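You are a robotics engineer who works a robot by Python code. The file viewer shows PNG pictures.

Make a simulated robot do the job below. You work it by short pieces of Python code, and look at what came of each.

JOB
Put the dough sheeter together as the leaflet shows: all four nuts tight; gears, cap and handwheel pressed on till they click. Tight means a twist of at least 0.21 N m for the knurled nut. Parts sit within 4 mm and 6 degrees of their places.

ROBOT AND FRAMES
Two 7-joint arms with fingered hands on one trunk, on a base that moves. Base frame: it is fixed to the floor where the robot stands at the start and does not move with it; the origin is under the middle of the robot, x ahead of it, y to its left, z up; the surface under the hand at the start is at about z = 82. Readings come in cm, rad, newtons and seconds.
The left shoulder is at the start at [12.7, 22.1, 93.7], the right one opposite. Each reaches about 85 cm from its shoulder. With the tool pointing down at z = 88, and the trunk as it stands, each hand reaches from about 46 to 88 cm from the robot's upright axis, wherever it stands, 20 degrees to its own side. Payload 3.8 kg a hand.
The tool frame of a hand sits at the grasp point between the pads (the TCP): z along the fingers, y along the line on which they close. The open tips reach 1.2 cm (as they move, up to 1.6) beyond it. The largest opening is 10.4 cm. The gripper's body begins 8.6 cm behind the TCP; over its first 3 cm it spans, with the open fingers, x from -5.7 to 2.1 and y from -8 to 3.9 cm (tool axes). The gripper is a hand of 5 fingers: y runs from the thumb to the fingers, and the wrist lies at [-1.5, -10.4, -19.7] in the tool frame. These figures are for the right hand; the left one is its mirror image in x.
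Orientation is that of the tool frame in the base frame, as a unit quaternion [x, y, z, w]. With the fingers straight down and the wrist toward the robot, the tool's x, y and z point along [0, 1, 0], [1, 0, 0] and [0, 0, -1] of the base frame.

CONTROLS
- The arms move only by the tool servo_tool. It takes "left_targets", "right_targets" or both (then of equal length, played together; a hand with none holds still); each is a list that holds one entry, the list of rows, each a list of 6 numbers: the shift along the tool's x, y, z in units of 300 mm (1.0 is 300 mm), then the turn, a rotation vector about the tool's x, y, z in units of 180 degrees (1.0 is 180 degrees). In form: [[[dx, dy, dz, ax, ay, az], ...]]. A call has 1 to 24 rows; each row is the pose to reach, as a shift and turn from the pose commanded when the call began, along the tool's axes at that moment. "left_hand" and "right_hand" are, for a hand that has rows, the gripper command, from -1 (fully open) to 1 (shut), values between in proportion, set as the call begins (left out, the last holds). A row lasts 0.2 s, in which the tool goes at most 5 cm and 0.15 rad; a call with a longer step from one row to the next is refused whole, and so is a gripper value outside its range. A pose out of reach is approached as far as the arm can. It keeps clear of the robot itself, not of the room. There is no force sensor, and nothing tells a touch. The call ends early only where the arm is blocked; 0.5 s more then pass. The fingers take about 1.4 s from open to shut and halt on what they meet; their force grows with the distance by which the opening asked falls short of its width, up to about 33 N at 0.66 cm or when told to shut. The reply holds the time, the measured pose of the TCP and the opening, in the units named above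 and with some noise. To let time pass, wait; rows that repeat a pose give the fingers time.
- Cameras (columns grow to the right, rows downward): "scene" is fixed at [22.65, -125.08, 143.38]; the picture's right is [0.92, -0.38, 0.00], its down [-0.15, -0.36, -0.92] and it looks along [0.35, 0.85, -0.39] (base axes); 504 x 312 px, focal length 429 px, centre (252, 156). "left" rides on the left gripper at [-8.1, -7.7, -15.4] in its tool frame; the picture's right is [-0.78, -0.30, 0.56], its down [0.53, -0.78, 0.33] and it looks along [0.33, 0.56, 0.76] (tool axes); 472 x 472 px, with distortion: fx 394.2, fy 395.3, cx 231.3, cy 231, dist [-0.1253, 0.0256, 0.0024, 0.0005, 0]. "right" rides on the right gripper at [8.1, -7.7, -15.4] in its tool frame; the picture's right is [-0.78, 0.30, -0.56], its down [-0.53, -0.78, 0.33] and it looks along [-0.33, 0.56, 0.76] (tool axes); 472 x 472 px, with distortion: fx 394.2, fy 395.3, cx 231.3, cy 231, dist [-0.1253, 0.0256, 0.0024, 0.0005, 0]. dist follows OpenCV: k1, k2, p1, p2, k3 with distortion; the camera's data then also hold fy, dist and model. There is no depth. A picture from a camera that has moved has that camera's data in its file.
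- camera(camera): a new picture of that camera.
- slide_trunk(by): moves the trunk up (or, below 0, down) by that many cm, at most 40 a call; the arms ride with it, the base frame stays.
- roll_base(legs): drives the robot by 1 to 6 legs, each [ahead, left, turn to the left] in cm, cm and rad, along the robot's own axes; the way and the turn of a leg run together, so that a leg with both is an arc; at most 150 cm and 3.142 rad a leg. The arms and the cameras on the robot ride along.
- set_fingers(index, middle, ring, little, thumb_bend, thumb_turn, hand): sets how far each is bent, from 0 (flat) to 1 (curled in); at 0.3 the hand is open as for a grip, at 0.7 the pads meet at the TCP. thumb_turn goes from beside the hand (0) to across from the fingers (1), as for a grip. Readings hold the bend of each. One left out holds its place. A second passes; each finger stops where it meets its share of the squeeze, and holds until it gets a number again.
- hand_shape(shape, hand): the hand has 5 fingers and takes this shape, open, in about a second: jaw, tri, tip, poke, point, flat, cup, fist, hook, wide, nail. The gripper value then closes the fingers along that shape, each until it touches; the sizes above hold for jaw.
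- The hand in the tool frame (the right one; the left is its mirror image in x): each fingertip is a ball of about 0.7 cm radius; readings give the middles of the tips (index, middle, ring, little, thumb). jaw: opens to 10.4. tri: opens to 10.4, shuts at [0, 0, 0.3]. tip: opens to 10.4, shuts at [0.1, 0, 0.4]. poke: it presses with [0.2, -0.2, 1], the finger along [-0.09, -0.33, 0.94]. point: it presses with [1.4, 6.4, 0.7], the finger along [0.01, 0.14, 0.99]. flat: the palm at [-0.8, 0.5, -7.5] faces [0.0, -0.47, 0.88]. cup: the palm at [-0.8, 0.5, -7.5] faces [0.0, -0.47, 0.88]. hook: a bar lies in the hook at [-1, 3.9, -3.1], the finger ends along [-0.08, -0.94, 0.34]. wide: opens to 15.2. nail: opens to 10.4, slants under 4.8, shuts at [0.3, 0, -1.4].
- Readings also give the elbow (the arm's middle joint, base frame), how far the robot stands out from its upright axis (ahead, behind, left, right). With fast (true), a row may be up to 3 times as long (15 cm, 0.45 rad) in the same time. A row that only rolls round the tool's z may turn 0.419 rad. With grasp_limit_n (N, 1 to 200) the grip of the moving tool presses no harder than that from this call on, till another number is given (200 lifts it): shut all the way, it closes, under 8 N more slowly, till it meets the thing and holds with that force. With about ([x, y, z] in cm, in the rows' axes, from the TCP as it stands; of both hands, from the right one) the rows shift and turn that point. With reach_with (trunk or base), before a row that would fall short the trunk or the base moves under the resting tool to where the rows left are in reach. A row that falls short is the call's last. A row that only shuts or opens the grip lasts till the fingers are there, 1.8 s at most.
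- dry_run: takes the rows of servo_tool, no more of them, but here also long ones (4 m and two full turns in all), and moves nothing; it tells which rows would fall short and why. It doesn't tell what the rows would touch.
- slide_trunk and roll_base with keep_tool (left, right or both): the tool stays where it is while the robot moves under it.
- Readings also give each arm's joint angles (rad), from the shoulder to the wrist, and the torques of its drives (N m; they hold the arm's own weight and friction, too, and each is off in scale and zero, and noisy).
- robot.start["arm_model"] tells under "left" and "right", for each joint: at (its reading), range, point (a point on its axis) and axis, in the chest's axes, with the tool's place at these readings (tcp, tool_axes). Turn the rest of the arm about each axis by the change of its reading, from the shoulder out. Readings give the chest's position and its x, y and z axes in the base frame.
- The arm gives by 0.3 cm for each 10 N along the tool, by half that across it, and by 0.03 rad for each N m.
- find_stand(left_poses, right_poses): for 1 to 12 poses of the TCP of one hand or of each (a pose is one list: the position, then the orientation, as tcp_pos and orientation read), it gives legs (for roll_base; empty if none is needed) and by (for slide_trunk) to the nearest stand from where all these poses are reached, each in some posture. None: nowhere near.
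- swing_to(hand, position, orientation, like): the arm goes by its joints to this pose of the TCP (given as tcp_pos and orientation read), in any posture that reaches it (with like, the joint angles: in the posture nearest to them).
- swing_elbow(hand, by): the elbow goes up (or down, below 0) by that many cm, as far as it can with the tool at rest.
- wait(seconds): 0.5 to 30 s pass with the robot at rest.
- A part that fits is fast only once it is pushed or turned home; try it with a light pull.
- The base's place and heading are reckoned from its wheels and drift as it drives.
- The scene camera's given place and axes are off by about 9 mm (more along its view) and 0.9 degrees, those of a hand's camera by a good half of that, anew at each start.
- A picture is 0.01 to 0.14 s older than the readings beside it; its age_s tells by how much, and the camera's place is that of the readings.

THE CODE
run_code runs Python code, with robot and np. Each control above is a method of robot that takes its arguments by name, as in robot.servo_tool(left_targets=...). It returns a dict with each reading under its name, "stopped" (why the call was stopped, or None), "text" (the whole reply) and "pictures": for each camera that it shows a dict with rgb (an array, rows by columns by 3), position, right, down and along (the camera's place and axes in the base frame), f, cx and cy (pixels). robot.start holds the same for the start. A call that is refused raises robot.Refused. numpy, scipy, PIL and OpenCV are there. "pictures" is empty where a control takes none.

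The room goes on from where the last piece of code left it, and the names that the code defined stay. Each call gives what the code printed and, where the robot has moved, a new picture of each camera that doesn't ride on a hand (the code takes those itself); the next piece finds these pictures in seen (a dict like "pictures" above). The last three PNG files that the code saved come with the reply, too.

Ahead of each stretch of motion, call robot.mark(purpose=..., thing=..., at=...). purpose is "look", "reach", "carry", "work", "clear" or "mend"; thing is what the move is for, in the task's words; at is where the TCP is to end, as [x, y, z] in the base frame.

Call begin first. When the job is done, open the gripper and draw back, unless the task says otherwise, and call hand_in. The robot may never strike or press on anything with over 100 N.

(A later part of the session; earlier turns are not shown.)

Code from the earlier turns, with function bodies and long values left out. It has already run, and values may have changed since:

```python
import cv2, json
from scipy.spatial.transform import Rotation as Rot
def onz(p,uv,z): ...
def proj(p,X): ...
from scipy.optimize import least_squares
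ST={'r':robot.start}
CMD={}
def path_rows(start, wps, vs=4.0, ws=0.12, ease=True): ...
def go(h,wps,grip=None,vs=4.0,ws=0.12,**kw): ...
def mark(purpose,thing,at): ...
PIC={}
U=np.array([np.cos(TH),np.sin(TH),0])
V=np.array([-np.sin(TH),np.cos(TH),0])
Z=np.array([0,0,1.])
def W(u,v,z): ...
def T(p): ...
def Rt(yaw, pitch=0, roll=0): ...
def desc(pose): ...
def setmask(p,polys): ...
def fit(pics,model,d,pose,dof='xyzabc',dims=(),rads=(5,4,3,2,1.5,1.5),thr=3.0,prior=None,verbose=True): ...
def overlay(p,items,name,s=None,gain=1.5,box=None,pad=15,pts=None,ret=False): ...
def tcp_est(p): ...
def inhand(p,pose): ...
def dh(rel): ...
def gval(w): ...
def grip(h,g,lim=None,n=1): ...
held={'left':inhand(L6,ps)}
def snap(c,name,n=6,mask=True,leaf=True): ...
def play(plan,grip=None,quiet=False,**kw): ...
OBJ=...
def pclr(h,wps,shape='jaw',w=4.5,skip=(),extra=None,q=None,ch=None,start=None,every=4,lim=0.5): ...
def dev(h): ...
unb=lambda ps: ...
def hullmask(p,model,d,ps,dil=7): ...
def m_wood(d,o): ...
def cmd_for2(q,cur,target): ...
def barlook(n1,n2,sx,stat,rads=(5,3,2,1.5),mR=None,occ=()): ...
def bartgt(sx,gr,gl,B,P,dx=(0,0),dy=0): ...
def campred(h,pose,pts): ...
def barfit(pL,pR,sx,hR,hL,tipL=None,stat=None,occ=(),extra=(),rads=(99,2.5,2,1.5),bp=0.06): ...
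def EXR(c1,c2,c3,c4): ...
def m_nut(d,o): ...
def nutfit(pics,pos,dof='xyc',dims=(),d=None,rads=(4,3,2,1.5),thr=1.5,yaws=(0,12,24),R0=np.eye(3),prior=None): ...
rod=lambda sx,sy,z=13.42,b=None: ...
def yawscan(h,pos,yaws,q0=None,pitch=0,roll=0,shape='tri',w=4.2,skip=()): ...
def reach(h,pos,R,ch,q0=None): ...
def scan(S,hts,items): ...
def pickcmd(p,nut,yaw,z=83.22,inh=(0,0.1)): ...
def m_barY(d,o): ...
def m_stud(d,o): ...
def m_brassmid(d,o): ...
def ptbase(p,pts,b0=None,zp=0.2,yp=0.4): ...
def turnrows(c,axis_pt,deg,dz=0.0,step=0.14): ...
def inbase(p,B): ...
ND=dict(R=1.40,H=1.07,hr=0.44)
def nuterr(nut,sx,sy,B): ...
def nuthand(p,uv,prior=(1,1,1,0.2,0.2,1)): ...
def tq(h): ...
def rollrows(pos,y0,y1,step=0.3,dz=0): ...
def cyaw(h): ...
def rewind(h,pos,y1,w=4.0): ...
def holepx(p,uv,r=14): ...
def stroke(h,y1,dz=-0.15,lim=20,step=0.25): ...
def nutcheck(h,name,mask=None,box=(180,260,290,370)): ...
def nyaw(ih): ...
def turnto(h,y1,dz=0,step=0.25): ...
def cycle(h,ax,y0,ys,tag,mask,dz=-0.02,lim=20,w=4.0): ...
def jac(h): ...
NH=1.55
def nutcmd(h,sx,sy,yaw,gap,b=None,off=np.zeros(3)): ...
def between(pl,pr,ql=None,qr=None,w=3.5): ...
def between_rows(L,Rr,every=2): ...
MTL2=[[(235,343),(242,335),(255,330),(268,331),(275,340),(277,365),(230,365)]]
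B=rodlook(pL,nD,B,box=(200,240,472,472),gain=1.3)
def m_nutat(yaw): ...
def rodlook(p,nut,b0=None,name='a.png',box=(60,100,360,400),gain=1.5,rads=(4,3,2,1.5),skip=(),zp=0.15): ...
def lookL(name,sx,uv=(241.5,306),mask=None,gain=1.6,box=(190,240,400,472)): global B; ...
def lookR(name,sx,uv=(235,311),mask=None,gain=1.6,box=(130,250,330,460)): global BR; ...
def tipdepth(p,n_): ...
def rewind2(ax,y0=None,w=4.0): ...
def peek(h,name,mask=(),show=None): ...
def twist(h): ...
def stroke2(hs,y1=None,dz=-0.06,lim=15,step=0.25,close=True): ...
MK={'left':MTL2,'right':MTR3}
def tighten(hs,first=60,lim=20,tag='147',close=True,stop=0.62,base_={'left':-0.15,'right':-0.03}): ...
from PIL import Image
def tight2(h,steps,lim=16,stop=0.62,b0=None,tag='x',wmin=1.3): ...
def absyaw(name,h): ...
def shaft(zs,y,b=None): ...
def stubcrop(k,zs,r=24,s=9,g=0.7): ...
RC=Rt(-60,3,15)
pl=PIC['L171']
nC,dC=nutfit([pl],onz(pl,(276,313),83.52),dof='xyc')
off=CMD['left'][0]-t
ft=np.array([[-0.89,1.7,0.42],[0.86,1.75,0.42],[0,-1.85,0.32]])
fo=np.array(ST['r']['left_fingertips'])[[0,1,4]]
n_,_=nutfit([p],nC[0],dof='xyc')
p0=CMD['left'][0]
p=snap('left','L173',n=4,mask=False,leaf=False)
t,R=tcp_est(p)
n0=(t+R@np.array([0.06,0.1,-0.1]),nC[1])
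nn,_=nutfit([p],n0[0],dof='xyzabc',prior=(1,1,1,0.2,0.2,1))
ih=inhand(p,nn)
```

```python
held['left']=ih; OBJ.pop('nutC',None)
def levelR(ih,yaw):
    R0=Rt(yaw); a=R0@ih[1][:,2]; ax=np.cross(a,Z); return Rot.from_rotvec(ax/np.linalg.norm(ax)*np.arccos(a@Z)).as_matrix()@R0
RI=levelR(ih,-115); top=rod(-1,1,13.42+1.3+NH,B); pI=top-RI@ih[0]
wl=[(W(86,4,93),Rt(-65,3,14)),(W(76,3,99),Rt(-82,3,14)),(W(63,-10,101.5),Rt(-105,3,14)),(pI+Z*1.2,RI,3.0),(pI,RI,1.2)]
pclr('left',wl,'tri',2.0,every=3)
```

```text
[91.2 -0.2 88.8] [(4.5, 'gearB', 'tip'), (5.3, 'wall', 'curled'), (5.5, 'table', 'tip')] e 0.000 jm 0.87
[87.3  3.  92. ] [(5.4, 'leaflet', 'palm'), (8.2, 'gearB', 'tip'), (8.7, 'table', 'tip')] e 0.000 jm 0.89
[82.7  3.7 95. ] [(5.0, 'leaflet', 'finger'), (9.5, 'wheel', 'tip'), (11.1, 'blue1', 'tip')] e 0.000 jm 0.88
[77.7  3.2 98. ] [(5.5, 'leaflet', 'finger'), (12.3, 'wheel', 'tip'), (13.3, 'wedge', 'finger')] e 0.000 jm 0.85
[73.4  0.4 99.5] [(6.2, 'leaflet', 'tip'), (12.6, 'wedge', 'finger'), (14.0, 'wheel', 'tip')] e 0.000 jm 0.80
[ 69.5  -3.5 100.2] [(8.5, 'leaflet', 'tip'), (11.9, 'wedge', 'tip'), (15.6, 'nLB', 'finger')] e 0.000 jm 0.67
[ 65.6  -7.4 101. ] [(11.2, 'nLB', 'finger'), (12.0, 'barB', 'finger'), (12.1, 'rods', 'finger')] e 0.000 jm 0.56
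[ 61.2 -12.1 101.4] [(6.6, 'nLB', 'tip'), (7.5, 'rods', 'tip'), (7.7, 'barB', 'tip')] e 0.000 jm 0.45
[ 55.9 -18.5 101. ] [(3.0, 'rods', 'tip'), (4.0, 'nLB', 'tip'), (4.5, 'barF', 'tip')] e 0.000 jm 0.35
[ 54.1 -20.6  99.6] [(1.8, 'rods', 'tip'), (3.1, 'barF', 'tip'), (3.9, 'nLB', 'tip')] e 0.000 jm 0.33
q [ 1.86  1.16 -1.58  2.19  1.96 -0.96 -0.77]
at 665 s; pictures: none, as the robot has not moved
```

```python
go('left',wl,vs=4.5,ws=0.13)
def lookC(name):
    global B
    p=snap('left',name,n=5,mask=False,leaf=False); setmask(p,MTL2); t,R=tcp_est(p); ih0=held['left']
    n_,d_=fit([p],m_nut,ND,(t+R@ih0[0],R@ih0[1]),rads=(4,3,2,1.5,1.5),thr=1.5,prior=(0.3,0.3,0.3,0.15,0.15,1)); ih=inhand(p,n_); print(dh(ih),'w',ST['r']['left_gripper_width'])
    B=rodlook(p,n_,B,box=(170,150,420,440),gain=1.6); print('err',nuterr(n_,-1,1,B)); return p,n_,ih
p,n_,ih=lookC('L174')
```

```text
left uvz [ 54.02 -20.57  99.8 ] d [-0.07  0.08  0.16] drot [ 0.1  0.1 -0.1] yaw -115.4 z [ 0.18 -0.14 -0.97] w 1.69 q [ 1.92  1.16 -1.62  2.19  1.99 -0.95 -0.77] elb [ 47.  23. 116.] t 668.7
uvz [ 54.14 -20.51  99.95] yaw -55.51 zaxis [0.011 0.012 1.   ] {} n 74 med 0.08 sd [0.032 0.043 0.054 0.016 0.013 0.021]
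pos [ 0.18 -0.09 -0.03] x [0.837 0.503 0.215] z [ 0.23   0.034 -0.973] w 1.69
uvz [ 55.88 -30.16  83.49] yaw -6.43 zaxis [0. 0. 1.] n [22, 59, 15, 0, 24, 0, 26, 26, 55] med 0.38
err [-0.025 -0.13   1.498]
at 669 s; pictures: scene, a.png
```

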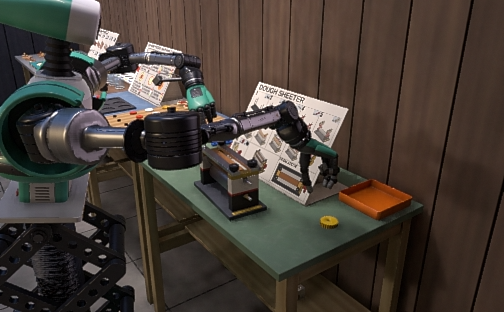

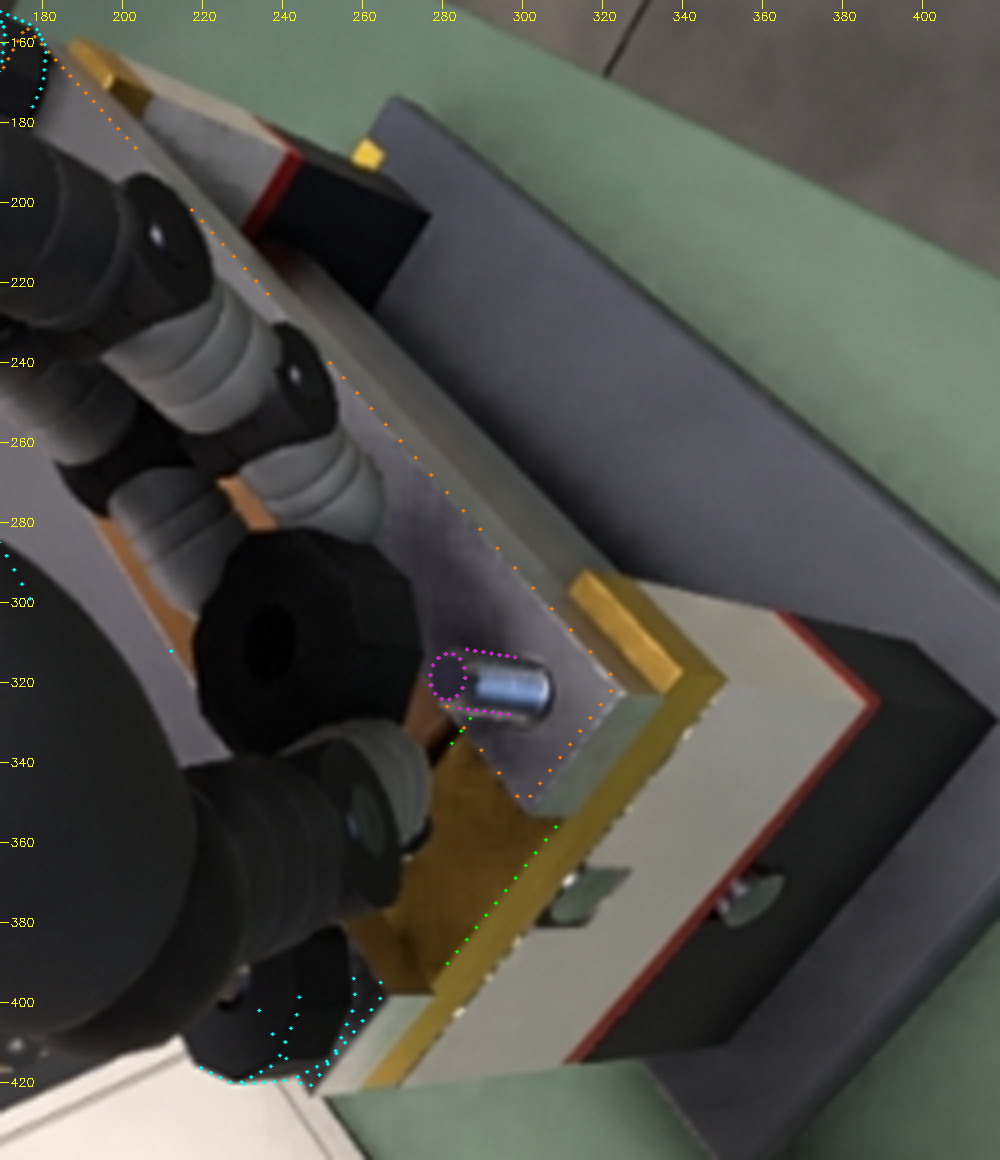

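```python
st,_=fit([p],m_stud,{},(rod(-1,1,13.42,B),B[1]),dof='xy',rads=(2.5,2,1.5,1.2),thr=1.5)
print('err vs stud',(B[1].T@(n_[0]-n_[1][:,2]*NH-st[0])).round(3), 'B rod',T(rod(-1,1,13.42,B)).round(2))
overlay(p,[(m_stud,{},st)],'a.png',gain=2.2,box=(262,295,322,345),s=15)
setmask(p,MTL2); overlay(p,[(m_nut,ND,n_)],'b.png',gain=4,box=(205,270,295,350),s=10)
```

```text
uvz [ 54.16 -20.4   96.91] yaw -6.43 zaxis [0. 0. 1.] {} n 27 med 0.28 sd [0.015 0.017]
err vs stud [-0.02  -0.132  1.498] B rod [ 54.16 -20.4   96.91]
at 669 s; pictures: a.png, b.png
```

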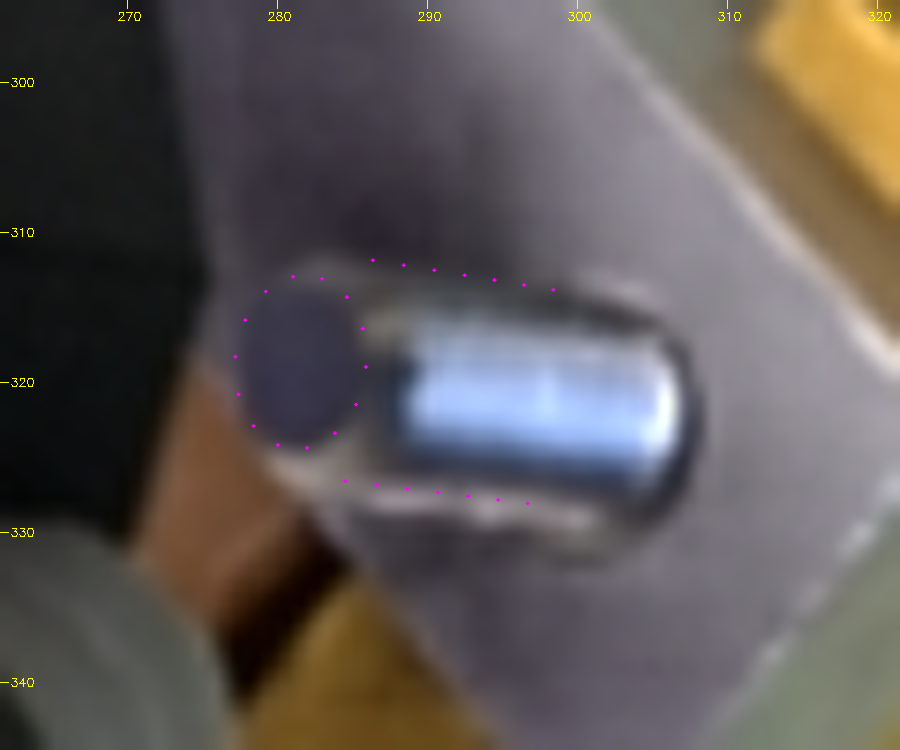

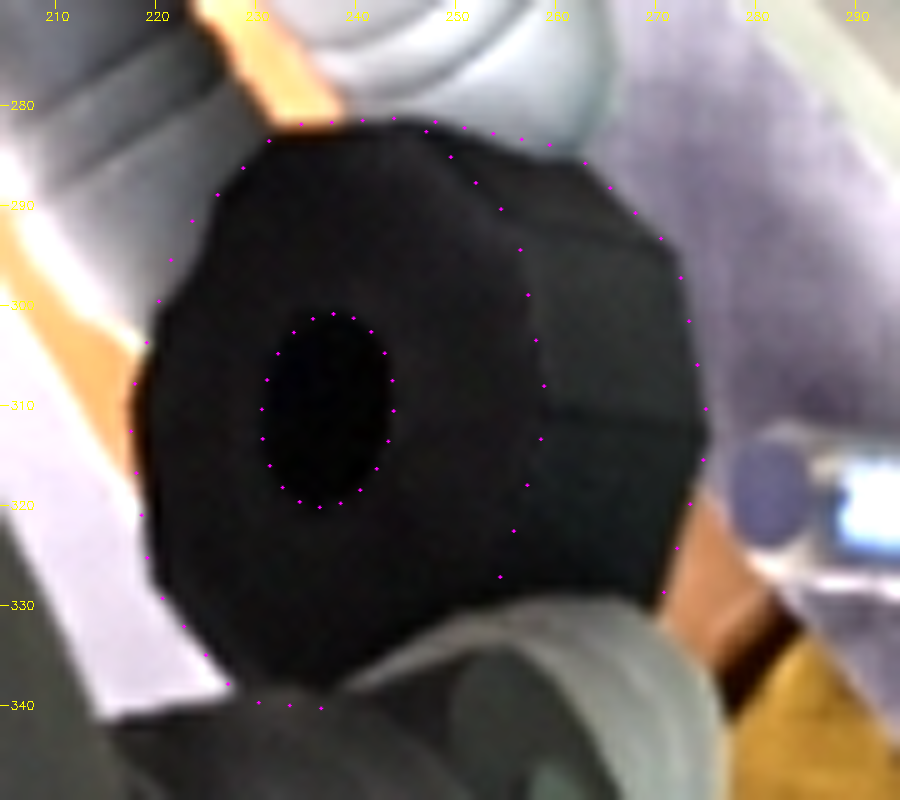

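```python
held['left']=ih
e=nuterr(n_,-1,1,B); go('left',[(CMD['left'][0]+B[1]@(np.array([0,0.05,0.3])-e),CMD['left'][1],0.7)])
p,n_,ih=lookC('L175')
```

```text
left uvz [ 53.94 -20.47  98.38] d [-0.19 -0.   -0.06] drot [ 0.1  0.1 -0.1] yaw -115.4 z [ 0.18 -0.14 -0.97] w 1.69 q [ 1.88  1.17 -1.64  2.2   1.96 -0.93 -0.78] elb [ 48.  23. 116.] t 669.4
uvz [ 54.34 -20.41  98.57] yaw -55.91 zaxis [0.011 0.017 1.   ] {} n 74 med 0.10 sd [0.034 0.046 0.056 0.014 0.013 0.022]
pos [ 0.2  -0.07 -0.  ] x [0.835 0.508 0.212] z [ 0.229  0.03  -0.973] w 1.69
uvz [ 56.02 -30.04  83.64] yaw -6.35 zaxis [0. 0. 1.] n [36, 36, 4, 0, 13, 0, 4, 4, 52] med 0.30
err [ 0.058 -0.135 -0.034]
at 669 s; pictures: scene, a.png
```

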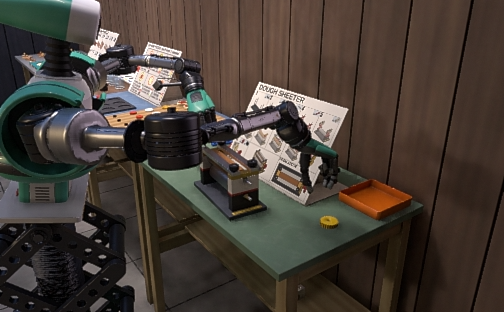

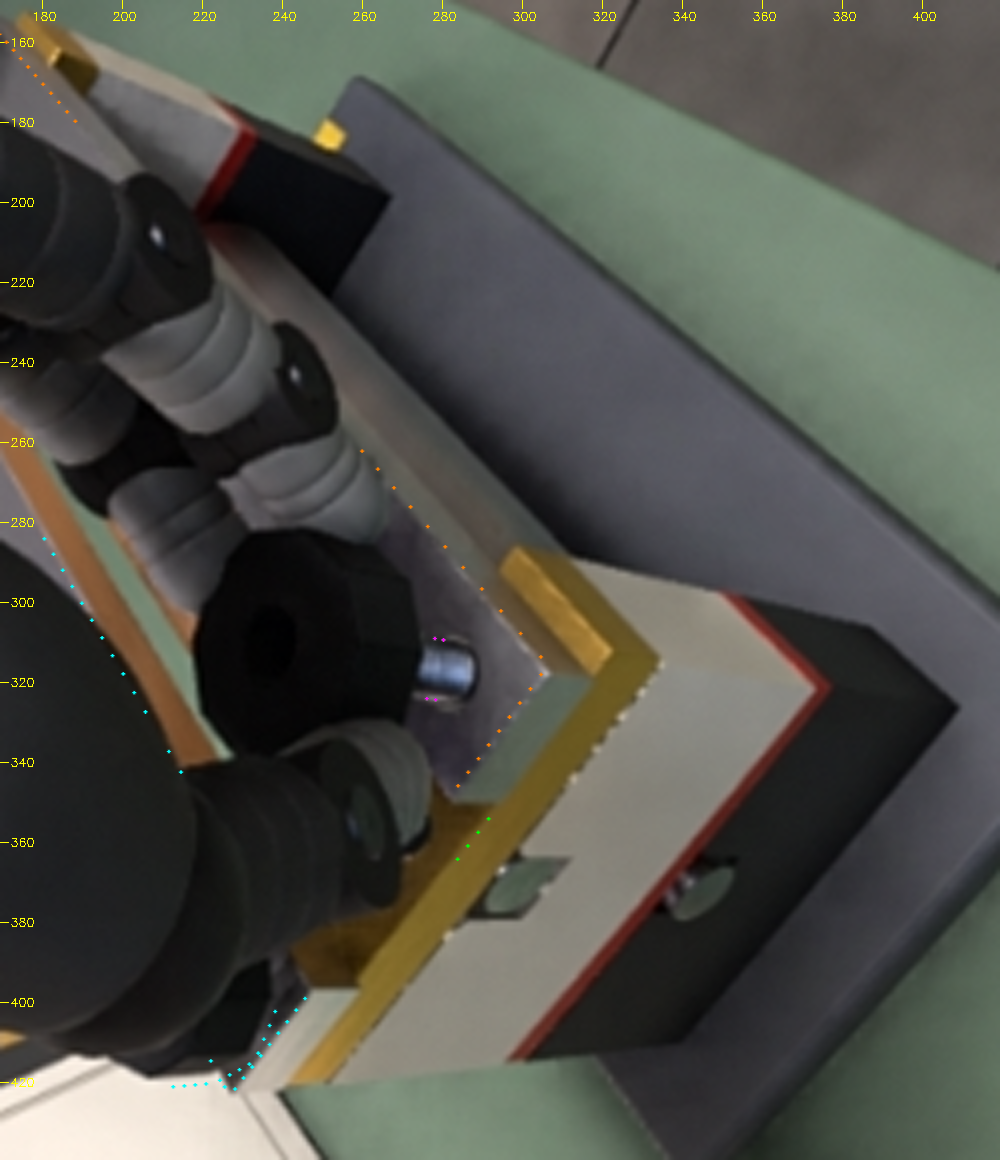

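```python
def gray(p,g=0.6): a=np.asarray(p['rgb'],np.float32).mean(2); return np.clip(255*(a/255)**g,0,255).astype(np.uint8)
def track(p0,p1,uvs,P,win=15,rs=0.15):
    # P: 3D points (world) of pixels uvs in p0 ; returns the rigid correction that takes world (as seen by p0) to where p1 sees it
    uv0=np.array(uvs,np.float32); g=np.array(proj(p1,P),np.float32).reshape(-1,2)
    uv1,ok,er=cv2.calcOpticalFlowPyrLK(gray(p0),gray(p1),uv0.reshape(-1,1,2),g.reshape(-1,1,2).copy(),winSize=(win,win),maxLevel=1,flags=cv2.OPTFLOW_USE_INITIAL_FLOW,criteria=(3,60,1e-3))
    uv1=uv1.reshape(-1,2); c=np.array(p1['position'],float)
    tr=lambda x,X:(X-c)@Rot.from_rotvec(x[3:]).as_matrix().T+c+x[:3]
    f=lambda x:np.r_[(np.array(proj(p1,tr(x,P))).reshape(-1,2)-uv1).ravel(),0.2*np.degrees(x[3:])/rs]
    s=least_squares(f,np.zeros(6),loss='soft_l1',f_scale=0.3); print('track res',np.abs(s.fun[:-3]).reshape(-1,2).max(1).round(2),'shift',T(s.x[:3]).round(2),'rot',np.degrees(s.x[3:]).round(2))
    return lambda pose:(tr(s.x,pose[0]),Rot.from_rotvec(s.x[3:]).as_matrix()@pose[1])
p0=PIC['L174']; B174=(st[0]-st[1]@np.array([-2.8,9.5,13.42]),st[1])
FP=[((325,322),11.88),((302,352),11.88),((303,322),11.88),((316,293),11.5),((339,319),11.5),((388,326),4.3),((313,374),8.85),((358,374),4.0),((269,174),0),((262,188),0.3),((277,203),0),((243,188),4.3),((365,301),4.3),((279,399),11.3)]
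uv0=[u for u,z in FP]; P3=np.array([onz(p0,u,B174[0][2]+z) for u,z in FP])
f=track(p0,p,uv0,P3); B=f(B174); print(desc(B)); print('err',nuterr(n_,-1,1,B))
```

```text
track res [0.25 0.92 0.48 1.9  0.22 0.59 0.32 0.25 0.26 0.2  0.16 0.26 0.47 1.18] shift [ 0.12  0.   -0.03] rot [-0.11 -0.2  -0.05]
uvz [ 56.06 -30.24  83.54] yaw -6.48 zaxis [-0.003  0.003  1.   ]
err [0.017 0.013 0.093]
at 669 s; pictures: none, as the robot has not moved
```

```python
pA=CMD['left'][0].copy(); RI=CMD['left'][1]
go('left',[(pA-Z*0.75+B[1][:,1]*0.03,RI,0.3)])
def lookC2(name):
    p=snap('left',name,n=4,mask=False,leaf=False); setmask(p,MTL2); t,R=tcp_est(p); ih0=held['left']
    n_,d_=fit([p],m_nut,ND,(t+R@ih0[0],R@ih0[1]),rads=(4,3,2,1.5,1.5),thr=1.5,prior=(0.3,0.3,0.3,0.15,0.15,1),verbose=False); ih=inhand(p,n_); print(dh(ih),'w',ST['r']['left_gripper_width'])
    f=track(p0,p,uv0,P3); print('err',nuterr(n_,-1,1,f(B174))); overlay(p,[(m_nut,ND,n_)],'a.png',gain=2.5,box=(190,250,320,380),s=7); return p,n_,ih
p,n_,ih=lookC2('L176')
```

```text
left uvz [ 53.95 -20.39  97.78] d [-0.19  0.05  0.09] drot [ 0.1  0.1 -0.1] yaw -115.4 z [ 0.18 -0.14 -0.97] w 1.56 q [ 1.87  1.17 -1.64  2.2   1.95 -0.92 -0.79] elb [ 47.  23. 116.] t 670.5
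pos [0.32 0.04 0.  ] x [0.844 0.493 0.212] z [ 0.204  0.07  -0.976] w 1.56
track res [ 0.88  0.9  17.63 15.82  0.39  0.95  0.7   0.45  0.37  0.27  0.14  0.53
  1.33  0.5 ] shift [ 0.15  0.01 -0.32] rot [-0.34 -0.26 -0.19]
err [ 0.105 -0.003 -0.485]
at 670 s; pictures: scene, a.png
```

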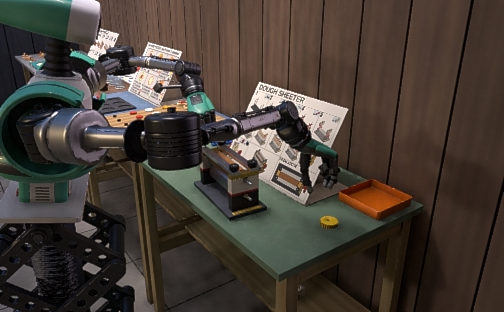

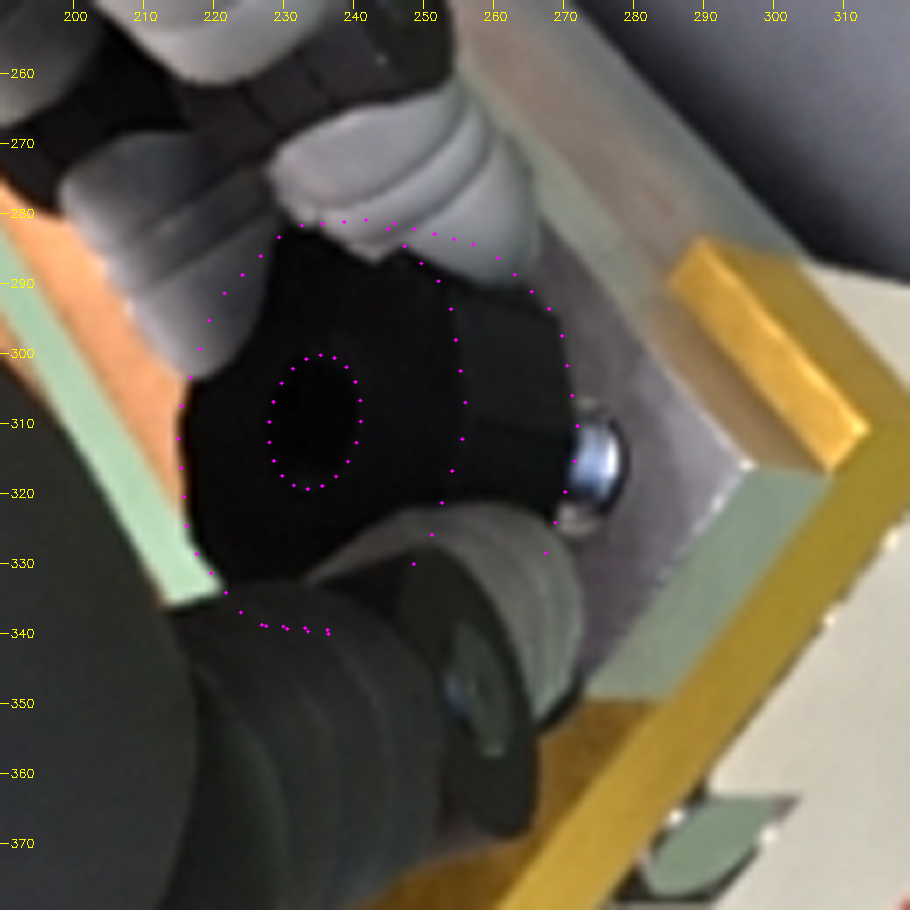

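```python
go('left',[(CMD['left'][0]-Z*0.62,RI,0.31)])
p,n_,ih=lookC2('L177'); print(ST['r']['left_fingertips'])
```

```text
left uvz [ 53.96 -20.33  97.13] d [-0.17  0.11  0.06] drot [0.  0.2 0. ] yaw -115.3 z [ 0.18 -0.14 -0.97] w 1.55 q [ 1.86  1.18 -1.65  2.21  1.94 -0.9  -0.8 ] elb [ 47.  23. 116.] t 671.3
pos [-0.22 -0.59 -1.04] x [0.837 0.52  0.169] z [ 0.212 -0.024 -0.977] w 1.55
track res [ 0.93  4.47 22.6  16.63  0.59  0.93  1.48  0.76  0.43  0.24  0.09  1.04
  1.18  1.06] shift [ 0.17  0.01 -0.42] rot [-0.42 -0.39 -0.21]
err [-0.545  0.815 -0.068]
[[-0.87, 1.2, 0.35], [0.89, 1.57, 0.39], [2.5, -0.43, -6.56], [3.62, -0.68, -7.04], [-0.13, -1.42, 0.18]]
at 671 s; pictures: scene, a.png
```

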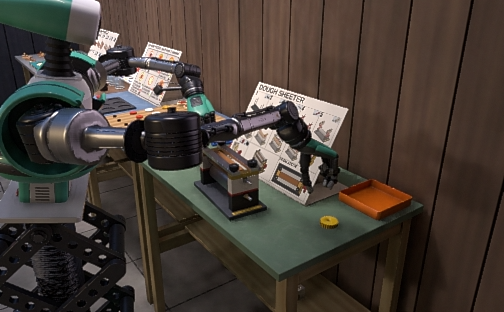

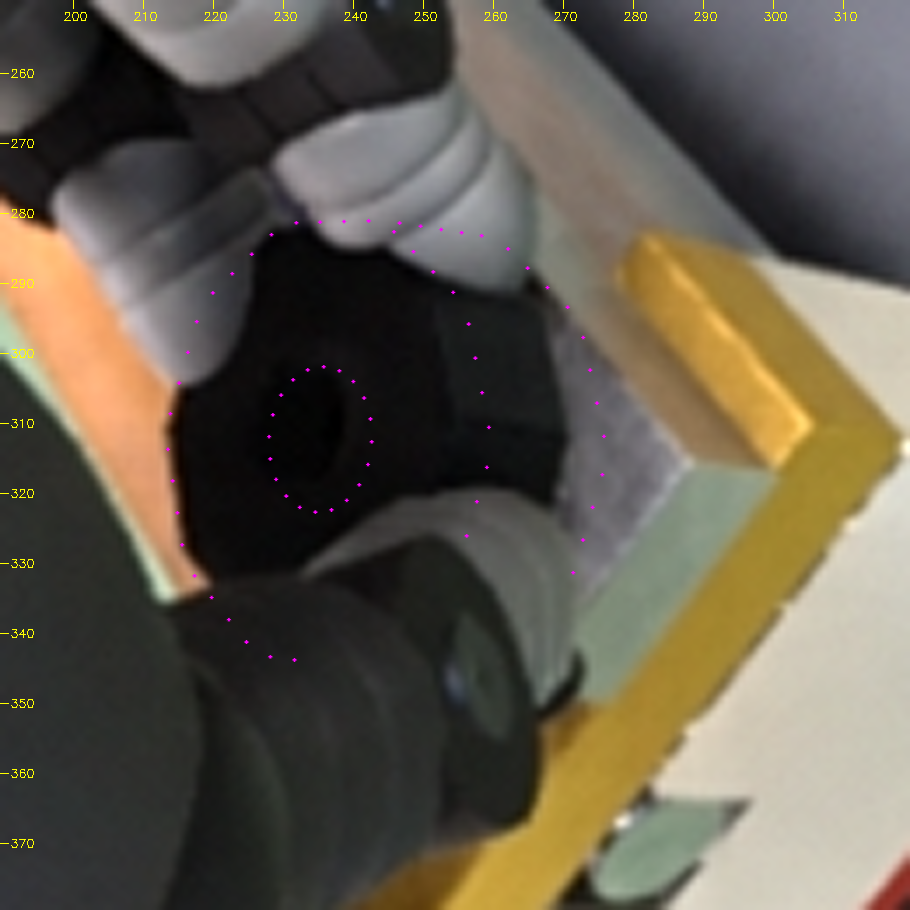

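```python
axL=W(54.25,-20.62,96.92)
yawscan('left',axL,[-115,-90,-70,-50,-30,-10,10,-50,-100,-140,-160,-175],w=4.0,skip=('rods','barF'))
mark('work','last knurled nut',axL)
play({'left':[CMD['left']]},{'left':gval(4.0)},quiet=True,grasp_limit_n=200)
rows=path_rows(CMD['left'],[(axL,Rt(-100))],0.5,0.13)
play({'left':rows})
p,n_,ih=peek('left','L178',MK['left'],show='a.png'); print(T(n_[0]).round(2),T(tcp_est(p)[0]).round(2))
```

```text
-115 e 0.000 jm 0.50 [ 1.86  1.03 -1.65  2.01  2.08 -1.08 -0.77] [(1.9, 'stack', 'tip'), (2.1, 'wood', 'tip'), (3.2, 'nLB', 'curled')]
-90 e 0.000 jm 0.32 [ 1.96  1.12 -1.74  2.19  1.79 -0.91 -0.18] [(1.5, 'wood', 'tip'), (2.0, 'stack', 'tip'), (2.5, 'nLB', 'curled')]
-70 e 0.000 jm 0.20 [ 2.03  1.13 -1.8   2.32  1.47 -0.91  0.39] [(1.3, 'wood', 'tip'), (1.8, 'stack', 'tip'), (1.9, 'nLB', 'tip')]
-50 e 0.000 jm 0.12 [ 2.06  1.08 -1.82  2.4   1.21 -1.06  0.93] [(1.1, 'nLB', 'tip'), (1.3, 'wood', 'tip'), (1.5, 'barB', 'tip')]
-30 e 0.000 jm 0.09 [ 2.08  0.97 -1.82  2.42  1.1  -1.29  1.39] [(0.6, 'nLB', 'tip'), (1.3, 'barB', 'tip'), (1.3, 'wood', 'tip')]
-10 e 0.000 jm 0.13 [ 2.08  0.81 -1.8   2.39  1.12 -1.54  1.78] [(0.9, 'nLB', 'tip'), (1.4, 'barB', 'tip'), (1.4, 'wood', 'tip')]
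10 e 0.000 jm 0.22 [ 2.06  0.67 -1.78  2.29  1.22 -1.74  2.12] [(0.8, 'nLB', 'tip'), (1.5, 'barB', 'tip'), (1.6, 'stack', 'tip')]
-50 e 0.000 jm 0.12 [ 2.07  1.08 -1.83  2.4   1.21 -1.06  0.94] [(1.1, 'nLB', 'tip'), (1.3, 'wood', 'tip'), (1.5, 'barB', 'tip')]
-100 e 0.000 jm 0.39 [ 1.98  1.08 -1.78  2.12  1.95 -0.93 -0.45] [(1.7, 'wood', 'tip'), (2.0, 'stack', 'tip'), (2.8, 'nLB', 'curled')]
-140 e 0.000 jm 0.59 [ 1.87  0.88 -1.68  1.83  2.27 -1.3  -1.22] [(1.7, 'stack', 'tip'), (2.1, 'nLB', 'tip'), (2.3, 'barB', 'tip')]
-160 e 0.000 jm 0.50 [ 1.85  0.76 -1.66  1.71  2.31 -1.51 -1.51] [(1.3, 'nLB', 'tip'), (1.6, 'stack', 'tip'), (1.7, 'barB', 'tip')]
-175 e 0.000 jm 0.35 [ 1.84  0.67 -1.65  1.63  2.3  -1.66 -1.71] [(0.9, 'nLB', 'tip'), (1.5, 'barB', 'tip'), (1.6, 'stack', 'tip')]
left uvz [ 54.22 -20.48  96.93] d [-0.03  0.14  0.01] drot [ 0.1 -0.3 -0.1] yaw -100.1 z [ 0.01  0.   -1.  ] w 3.85 q [ 1.89  1.1  -1.67  2.13  1.91 -0.98 -0.43] elb [ 49.  21. 117.] t 673.9
  left L178 depth (np.float64(0.49), 16.8) in hand [ 0.04  0.   -0.33] yaw 7.8 abs 18.0 tcp z 97.03 dev [-0.03  0.14  0.01] twist deg -0.1
[ 54.34 -20.41  97.36] [ 54.3  -20.4   97.03]
at 674 s; pictures: scene, a.png
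```

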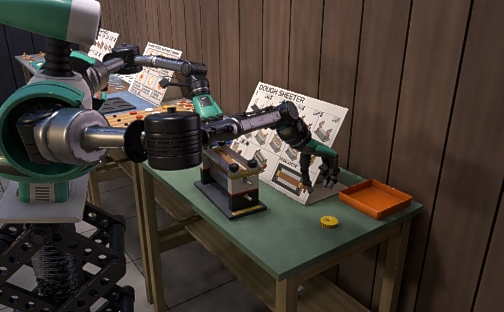

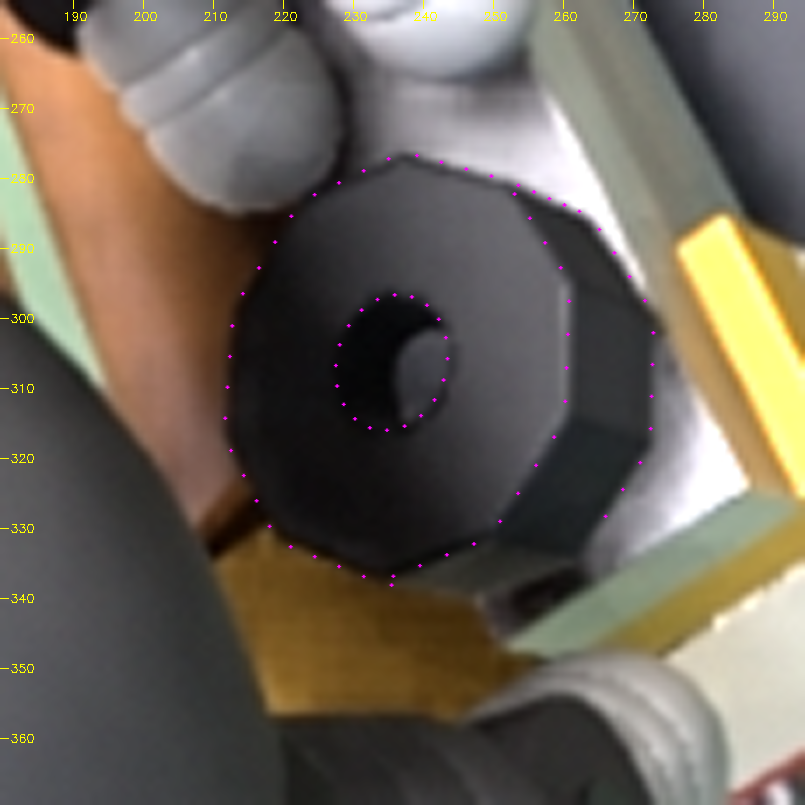

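```python
yawscan('left',axL,[-140,-175,-190,-200],w=4.0,skip=('rods','barF'))
LY=[-100]; ANG=[0]
def lstroke(k,y0=10,y1=-190,lim=13,dz=-0.07):
    pos=CMD['left'][0]
    if not play({'left':rollrows(pos,LY[0],y0,0.36)},quiet=True): return False
    play({'left':[CMD['left']]},{'left':1},quiet=True,grasp_limit_n=lim); w0=ST['r']['left_gripper_width']
    ok=play({'left':rollrows(pos,y0,y1,0.3,dz)},quiet=True); LY[0]=y1; ANG[0]+=y0-y1
    r=ST['r']; tw=twist('left'); dv=dev('left'); w=r['left_gripper_width']
    play({'left':[CMD['left']]},{'left':gval(4.0)},quiet=True,grasp_limit_n=200)
    print('stroke',k,'ang',ANG[0],'w',w0,w,'tw %.2f'%tw,'dev',dv.round(2),'t',r['t'])
    p,n_,ih=peek('left','L179_%d'%k,MK['left'],show='a.png'); return ok and w>1.2
for k in range(2):
    if not lstroke(k): break
```

```text
-140 e 0.000 jm 0.64 [ 1.8   0.88 -1.59  1.83  2.23 -1.33 -1.2 ] [(1.7, 'stack', 'tip'), (2.1, 'nLB', 'tip'), (2.3, 'barB', 'tip')]
-175 e 0.000 jm 0.32 [ 1.78  0.67 -1.57  1.63  2.26 -1.69 -1.68] [(0.9, 'nLB', 'tip'), (1.5, 'barB', 'tip'), (1.6, 'stack', 'tip')]
-190 e 0.000 jm 0.18 [ 1.78  0.59 -1.58  1.58  2.23 -1.83 -1.87] [(0.8, 'nLB', 'tip'), (1.5, 'barB', 'tip'), (1.6, 'stack', 'tip')]
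-200 e 0.000 jm 0.10 [ 1.78  0.54 -1.58  1.55  2.2  -1.91 -2.  ] [(1.0, 'nLB', 'tip'), (1.4, 'wood', 'tip'), (1.5, 'barB', 'tip')]
stroke 0 ang 200 w 2.01 1.93 tw -0.42 dev [ 0.01 -0.1   0.23] t 680.1
  left L179_0 depth (np.float64(0.43), 26.6) in hand [ 0.11 -0.04 -0.26] yaw 3.3 abs 4.4 tcp z 96.96 dev [-0.06  0.2   0.26] twist deg -0.3
stroke 1 ang 400 w 1.97 1.91 tw -0.34 dev [-0.1   0.23  0.14] t 688.8
  left L179_1 depth (np.float64(0.36), 27.9) in hand [ 0.14 -0.17 -0.3 ] yaw -15.3 abs -12.7 tcp z 96.88 dev [-0.12  0.26  0.15] twist deg -0.0
at 691 s; pictures: scene, a.png
```

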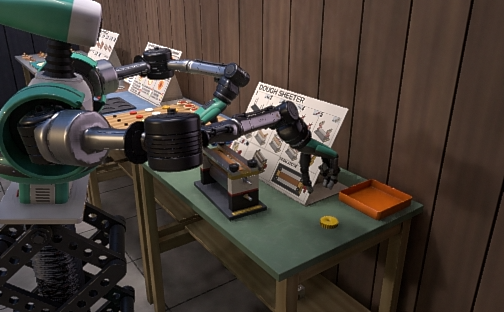

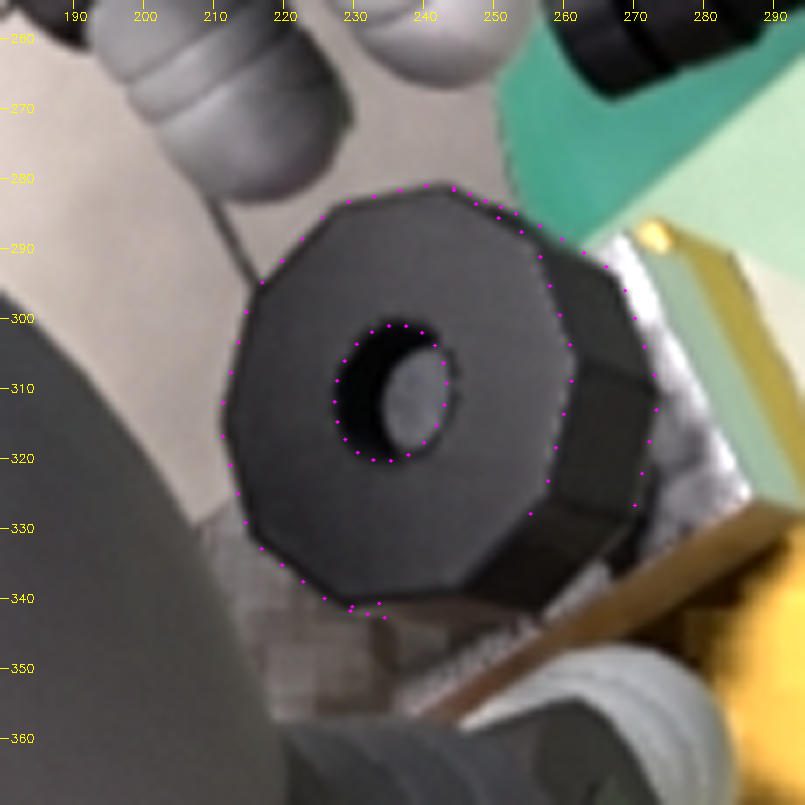

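```python
for k in range(2,7):
    if not lstroke(k): break
```

```text
stroke 2 ang 600 w 1.88 1.88 tw 0.07 dev [ 0.06 -0.12  0.09] t 697.4
  left L179_2 depth (np.float64(0.29), 34.2) in hand [ 0.13 -0.07 -0.31] yaw 4.1 abs 3.9 tcp z 96.76 dev [ 0.04  0.2  -0.04] twist deg -0.2
stroke 3 ang 800 w 1.83 1.73 tw -0.18 dev [0.05 0.18 0.07] t 705.8
  left L179_3 depth (np.float64(0.21), 34.9) in hand [ 0.13 -0.07 -0.26] yaw -10.4 abs -17.6 tcp z 96.81 dev [-0.01  0.11  0.11] twist deg 0.1
stroke 4 ang 1000 w 2.06 1.96 tw -0.34 dev [-0.05  0.09  0.14] t 714.2
  left L179_4 depth (np.float64(0.15), 32.8) in hand [ 0.17 -0.08 -0.28] yaw 10.3 abs -2.3 tcp z 96.86 dev [0.01 0.33 0.18] twist deg -0.0
stroke 5 ang 1200 w 2.1 1.95 tw -0.26 dev [ 0.12 -0.04  0.29] t 722.5
  left L179_5 depth (np.float64(0.06), 35.3) in hand [ 0.13  0.01 -0.17] yaw -10.8 abs -17.2 tcp z 96.64 dev [0.1  0.1  0.13] twist deg -0.0
stroke 6 ang 1400 w 2.0 1.84 tw -0.34 dev [-0.14  0.08  0.18] t 732.2
  left L179_6 depth (np.float64(-0.01), 38.5) in hand [ 0.09 -0.09 -0.2 ] yaw 8.6 abs -0.6 tcp z 96.54 dev [-0.17  0.11  0.19] twist deg -0.1
at 734 s; pictures: scene, a.png
```

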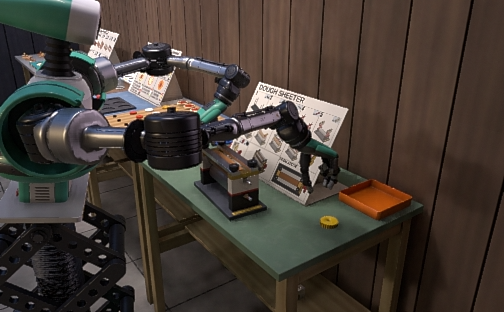

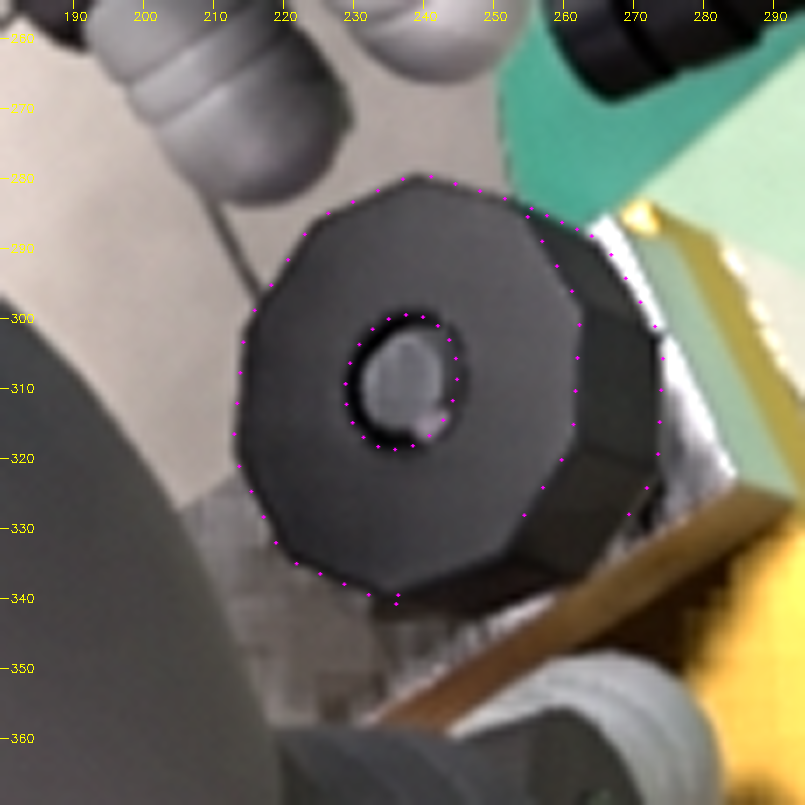

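```python
def tight3(h,steps,y0,lim=17,b0=-0.15,tag='x',wmin=1.3):
    play({h:[CMD[h]]},{h:1},quiet=True,grasp_limit_n=lim); r=ST['r']; print('closed w',r[h+'_gripper_width'],'tw %.2f'%(twist(h)-b0))
    res='end'; y=y0; tp=0
    for k,d in enumerate(steps):
        if not play({h:rollrows(CMD[h][0],y,y-d,0.28 if d>30 else 0.2)},quiet=True): res='stop'; break
        y-=d; r=ST['r']; t=twist(h)-b0; w=r[h+'_gripper_width']
        print('yaw %.0f tw %.2f w %.2f'%(y,t,w),r[h+'_fingertips'][:2],r[h+'_fingertips'][4],'dev',dev(h).round(2),'t',r['t'])
        snap(h,'%s%s_%d'%(h[0].upper(),tag,k),n=1,mask=False,leaf=False)
        if t+tp>=1.05 or t>0.8: res='tight'; break
        if w<wmin: res='slip'; break
        tp=t
    play({h:[CMD[h]]},{h:gval(4.0)},quiet=True,grasp_limit_n=200); LY[0]=y
    print(res); return res
pos=CMD['left'][0]
play({'left':rollrows(pos,-190,10,0.36,-0.06)},quiet=True)
res=tight3('left',[100,22,16,12,10,10,10,10,10],10,tag='180')
p=snap('left','L180e',n=4,mask=False,leaf=False)
for k in PIC:
    if k.startswith('L180'): n_=absyaw(k,'left')
ims=[np.asarray(PIC[k]['rgb'])[240:390,160:310] for k in PIC if k.startswith('L180')]
while len(ims)<10: ims.append(ims[-1]*0)
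im=np.vstack([np.hstack(ims[:5]),np.hstack(ims[5:10])]); Image.fromarray(np.clip(255*(im/255)**0.6,0,255).astype(np.uint8)).resize((im.shape[1]*2,im.shape[0]*2),Image.LANCZOS).save('a.png')
```

```text
closed w 2.01 tw -0.19
yaw -90 tw 0.19 w 1.09 [[-0.94, 1.42, 0.61], [0.89, 0.43, 0.1]] [0.36, -0.91, 0.12] dev [0.74 0.1  0.23] t 739.7
slip
L180_0 cmd yaw -90 in hand [0.38 0.34 0.1 ] yaw 4.4 abs -4.4 (np.float64(0.63), 1.3) [ 55.37 -20.95  96.51]
L180e cmd yaw -90 in hand [-0.06  0.02 -0.38] yaw -14.4 abs 14.4 (np.float64(-0.02), 21.4) [ 54.15 -20.42  96.93]
at 742 s; pictures: scene, a.png
```

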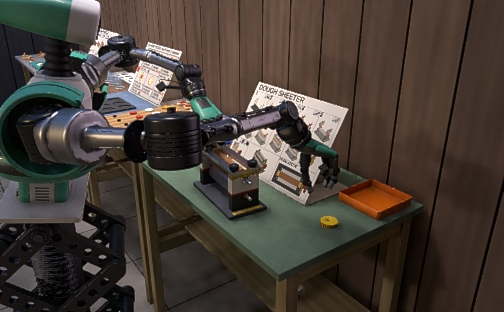

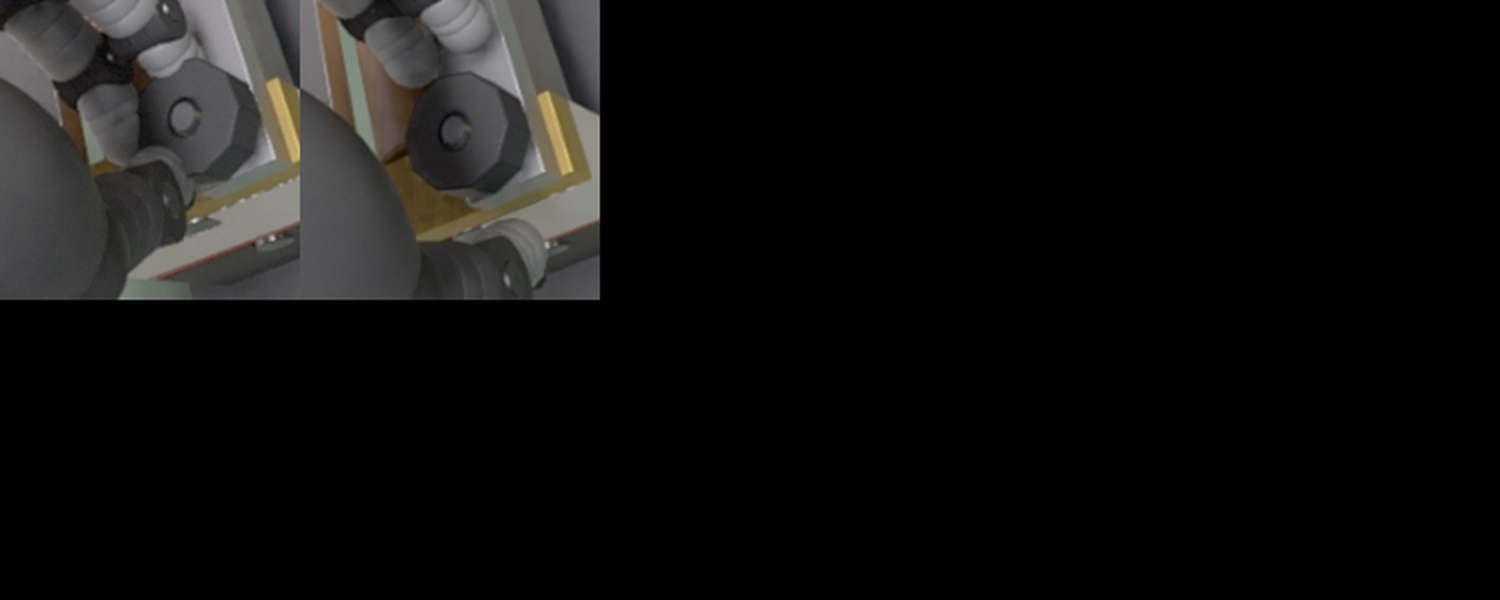

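```python
res=tight3('left',[14,12,10,10,10,10,10,10,10],-90,lim=16,tag='181',wmin=1.45)
p=snap('left','L181e',n=4,mask=False,leaf=False)
for k in PIC:
    if k.startswith('L181'): n_=absyaw(k,'left')
ims=[np.asarray(PIC[k]['rgb'])[240:390,160:310] for k in PIC if k.startswith('L181')]
while len(ims)<10: ims.append(ims[-1]*0)
im=np.vstack([np.hstack(ims[:5]),np.hstack(ims[5:10])]); Image.fromarray(np.clip(255*(im/255)**0.6,0,255).astype(np.uint8)).resize((im.shape[1]*2,im.shape[0]*2),Image.LANCZOS).save('a.png')
```

```text
closed w 2.01 tw -0.04
yaw -104 tw 0.19 w 2.00 [[-0.91, 1.61, 0.34], [0.9, 1.53, 0.3]] [-0.38, -1.78, 0.12] dev [0.03 0.04 0.14] t 744.1
yaw -116 tw 0.25 w 2.00 [[-0.78, 1.65, 0.34], [0.89, 1.61, 0.41]] [-0.36, -1.72, 0.18] dev [-0.02  0.18  0.03] t 745.1
yaw -126 tw 0.26 w 1.99 [[-0.97, 1.61, 0.41], [0.89, 1.61, 0.41]] [-0.17, -1.77, 0.23] dev [-0.06  0.21  0.03] t 745.7
yaw -136 tw 0.59 w 1.96 [[-0.85, 1.57, 0.38], [0.89, 1.61, 0.41]] [-0.17, -1.77, 0.23] dev [-0.19  0.09  0.04] t 746.4
yaw -146 tw 0.76 w 1.96 [[-0.85, 1.57, 0.38], [0.86, 1.49, 0.41]] [-0.37, -1.81, 0.17] dev [-0.17  0.04  0.05] t 746.9
tight
L181_0 cmd yaw -104 in hand [-0.16 -0.03 -0.33] yaw 8.8 abs 13.3 (np.float64(-0.05), 29.6) [ 54.23 -20.57  96.75]
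L181_1 cmd yaw -116 in hand [-0.08 -0.01 -0.38] yaw 4.7 abs 5.5 (np.float64(-0.05), 28.5) [ 54.3  -20.46  96.81]
L181_2 cmd yaw -126 in hand [-0.03  0.01 -0.39] yaw 4.3 abs -4.3 (np.float64(-0.04), 26.4) [ 54.12 -20.43  96.76]
L181_3 cmd yaw -136 in hand [ 0.12 -0.01 -0.35] yaw -2.9 abs -6.7 (np.float64(-0.04), 20.0) [ 54.24 -20.49  96.87]
L181_4 cmd yaw -146 in hand [ 0.03 -0.06 -0.42] yaw -11.5 abs -7.9 (np.float64(-0.04), 18.3) [ 54.38 -20.53  96.9 ]
L181e cmd yaw -146 in hand [-0.08  0.04 -0.31] yaw -10.6 abs -9.4 (np.float64(-0.02), 22.3) [ 54.22 -20.45  96.84]
at 748 s; pictures: scene, a.png
```

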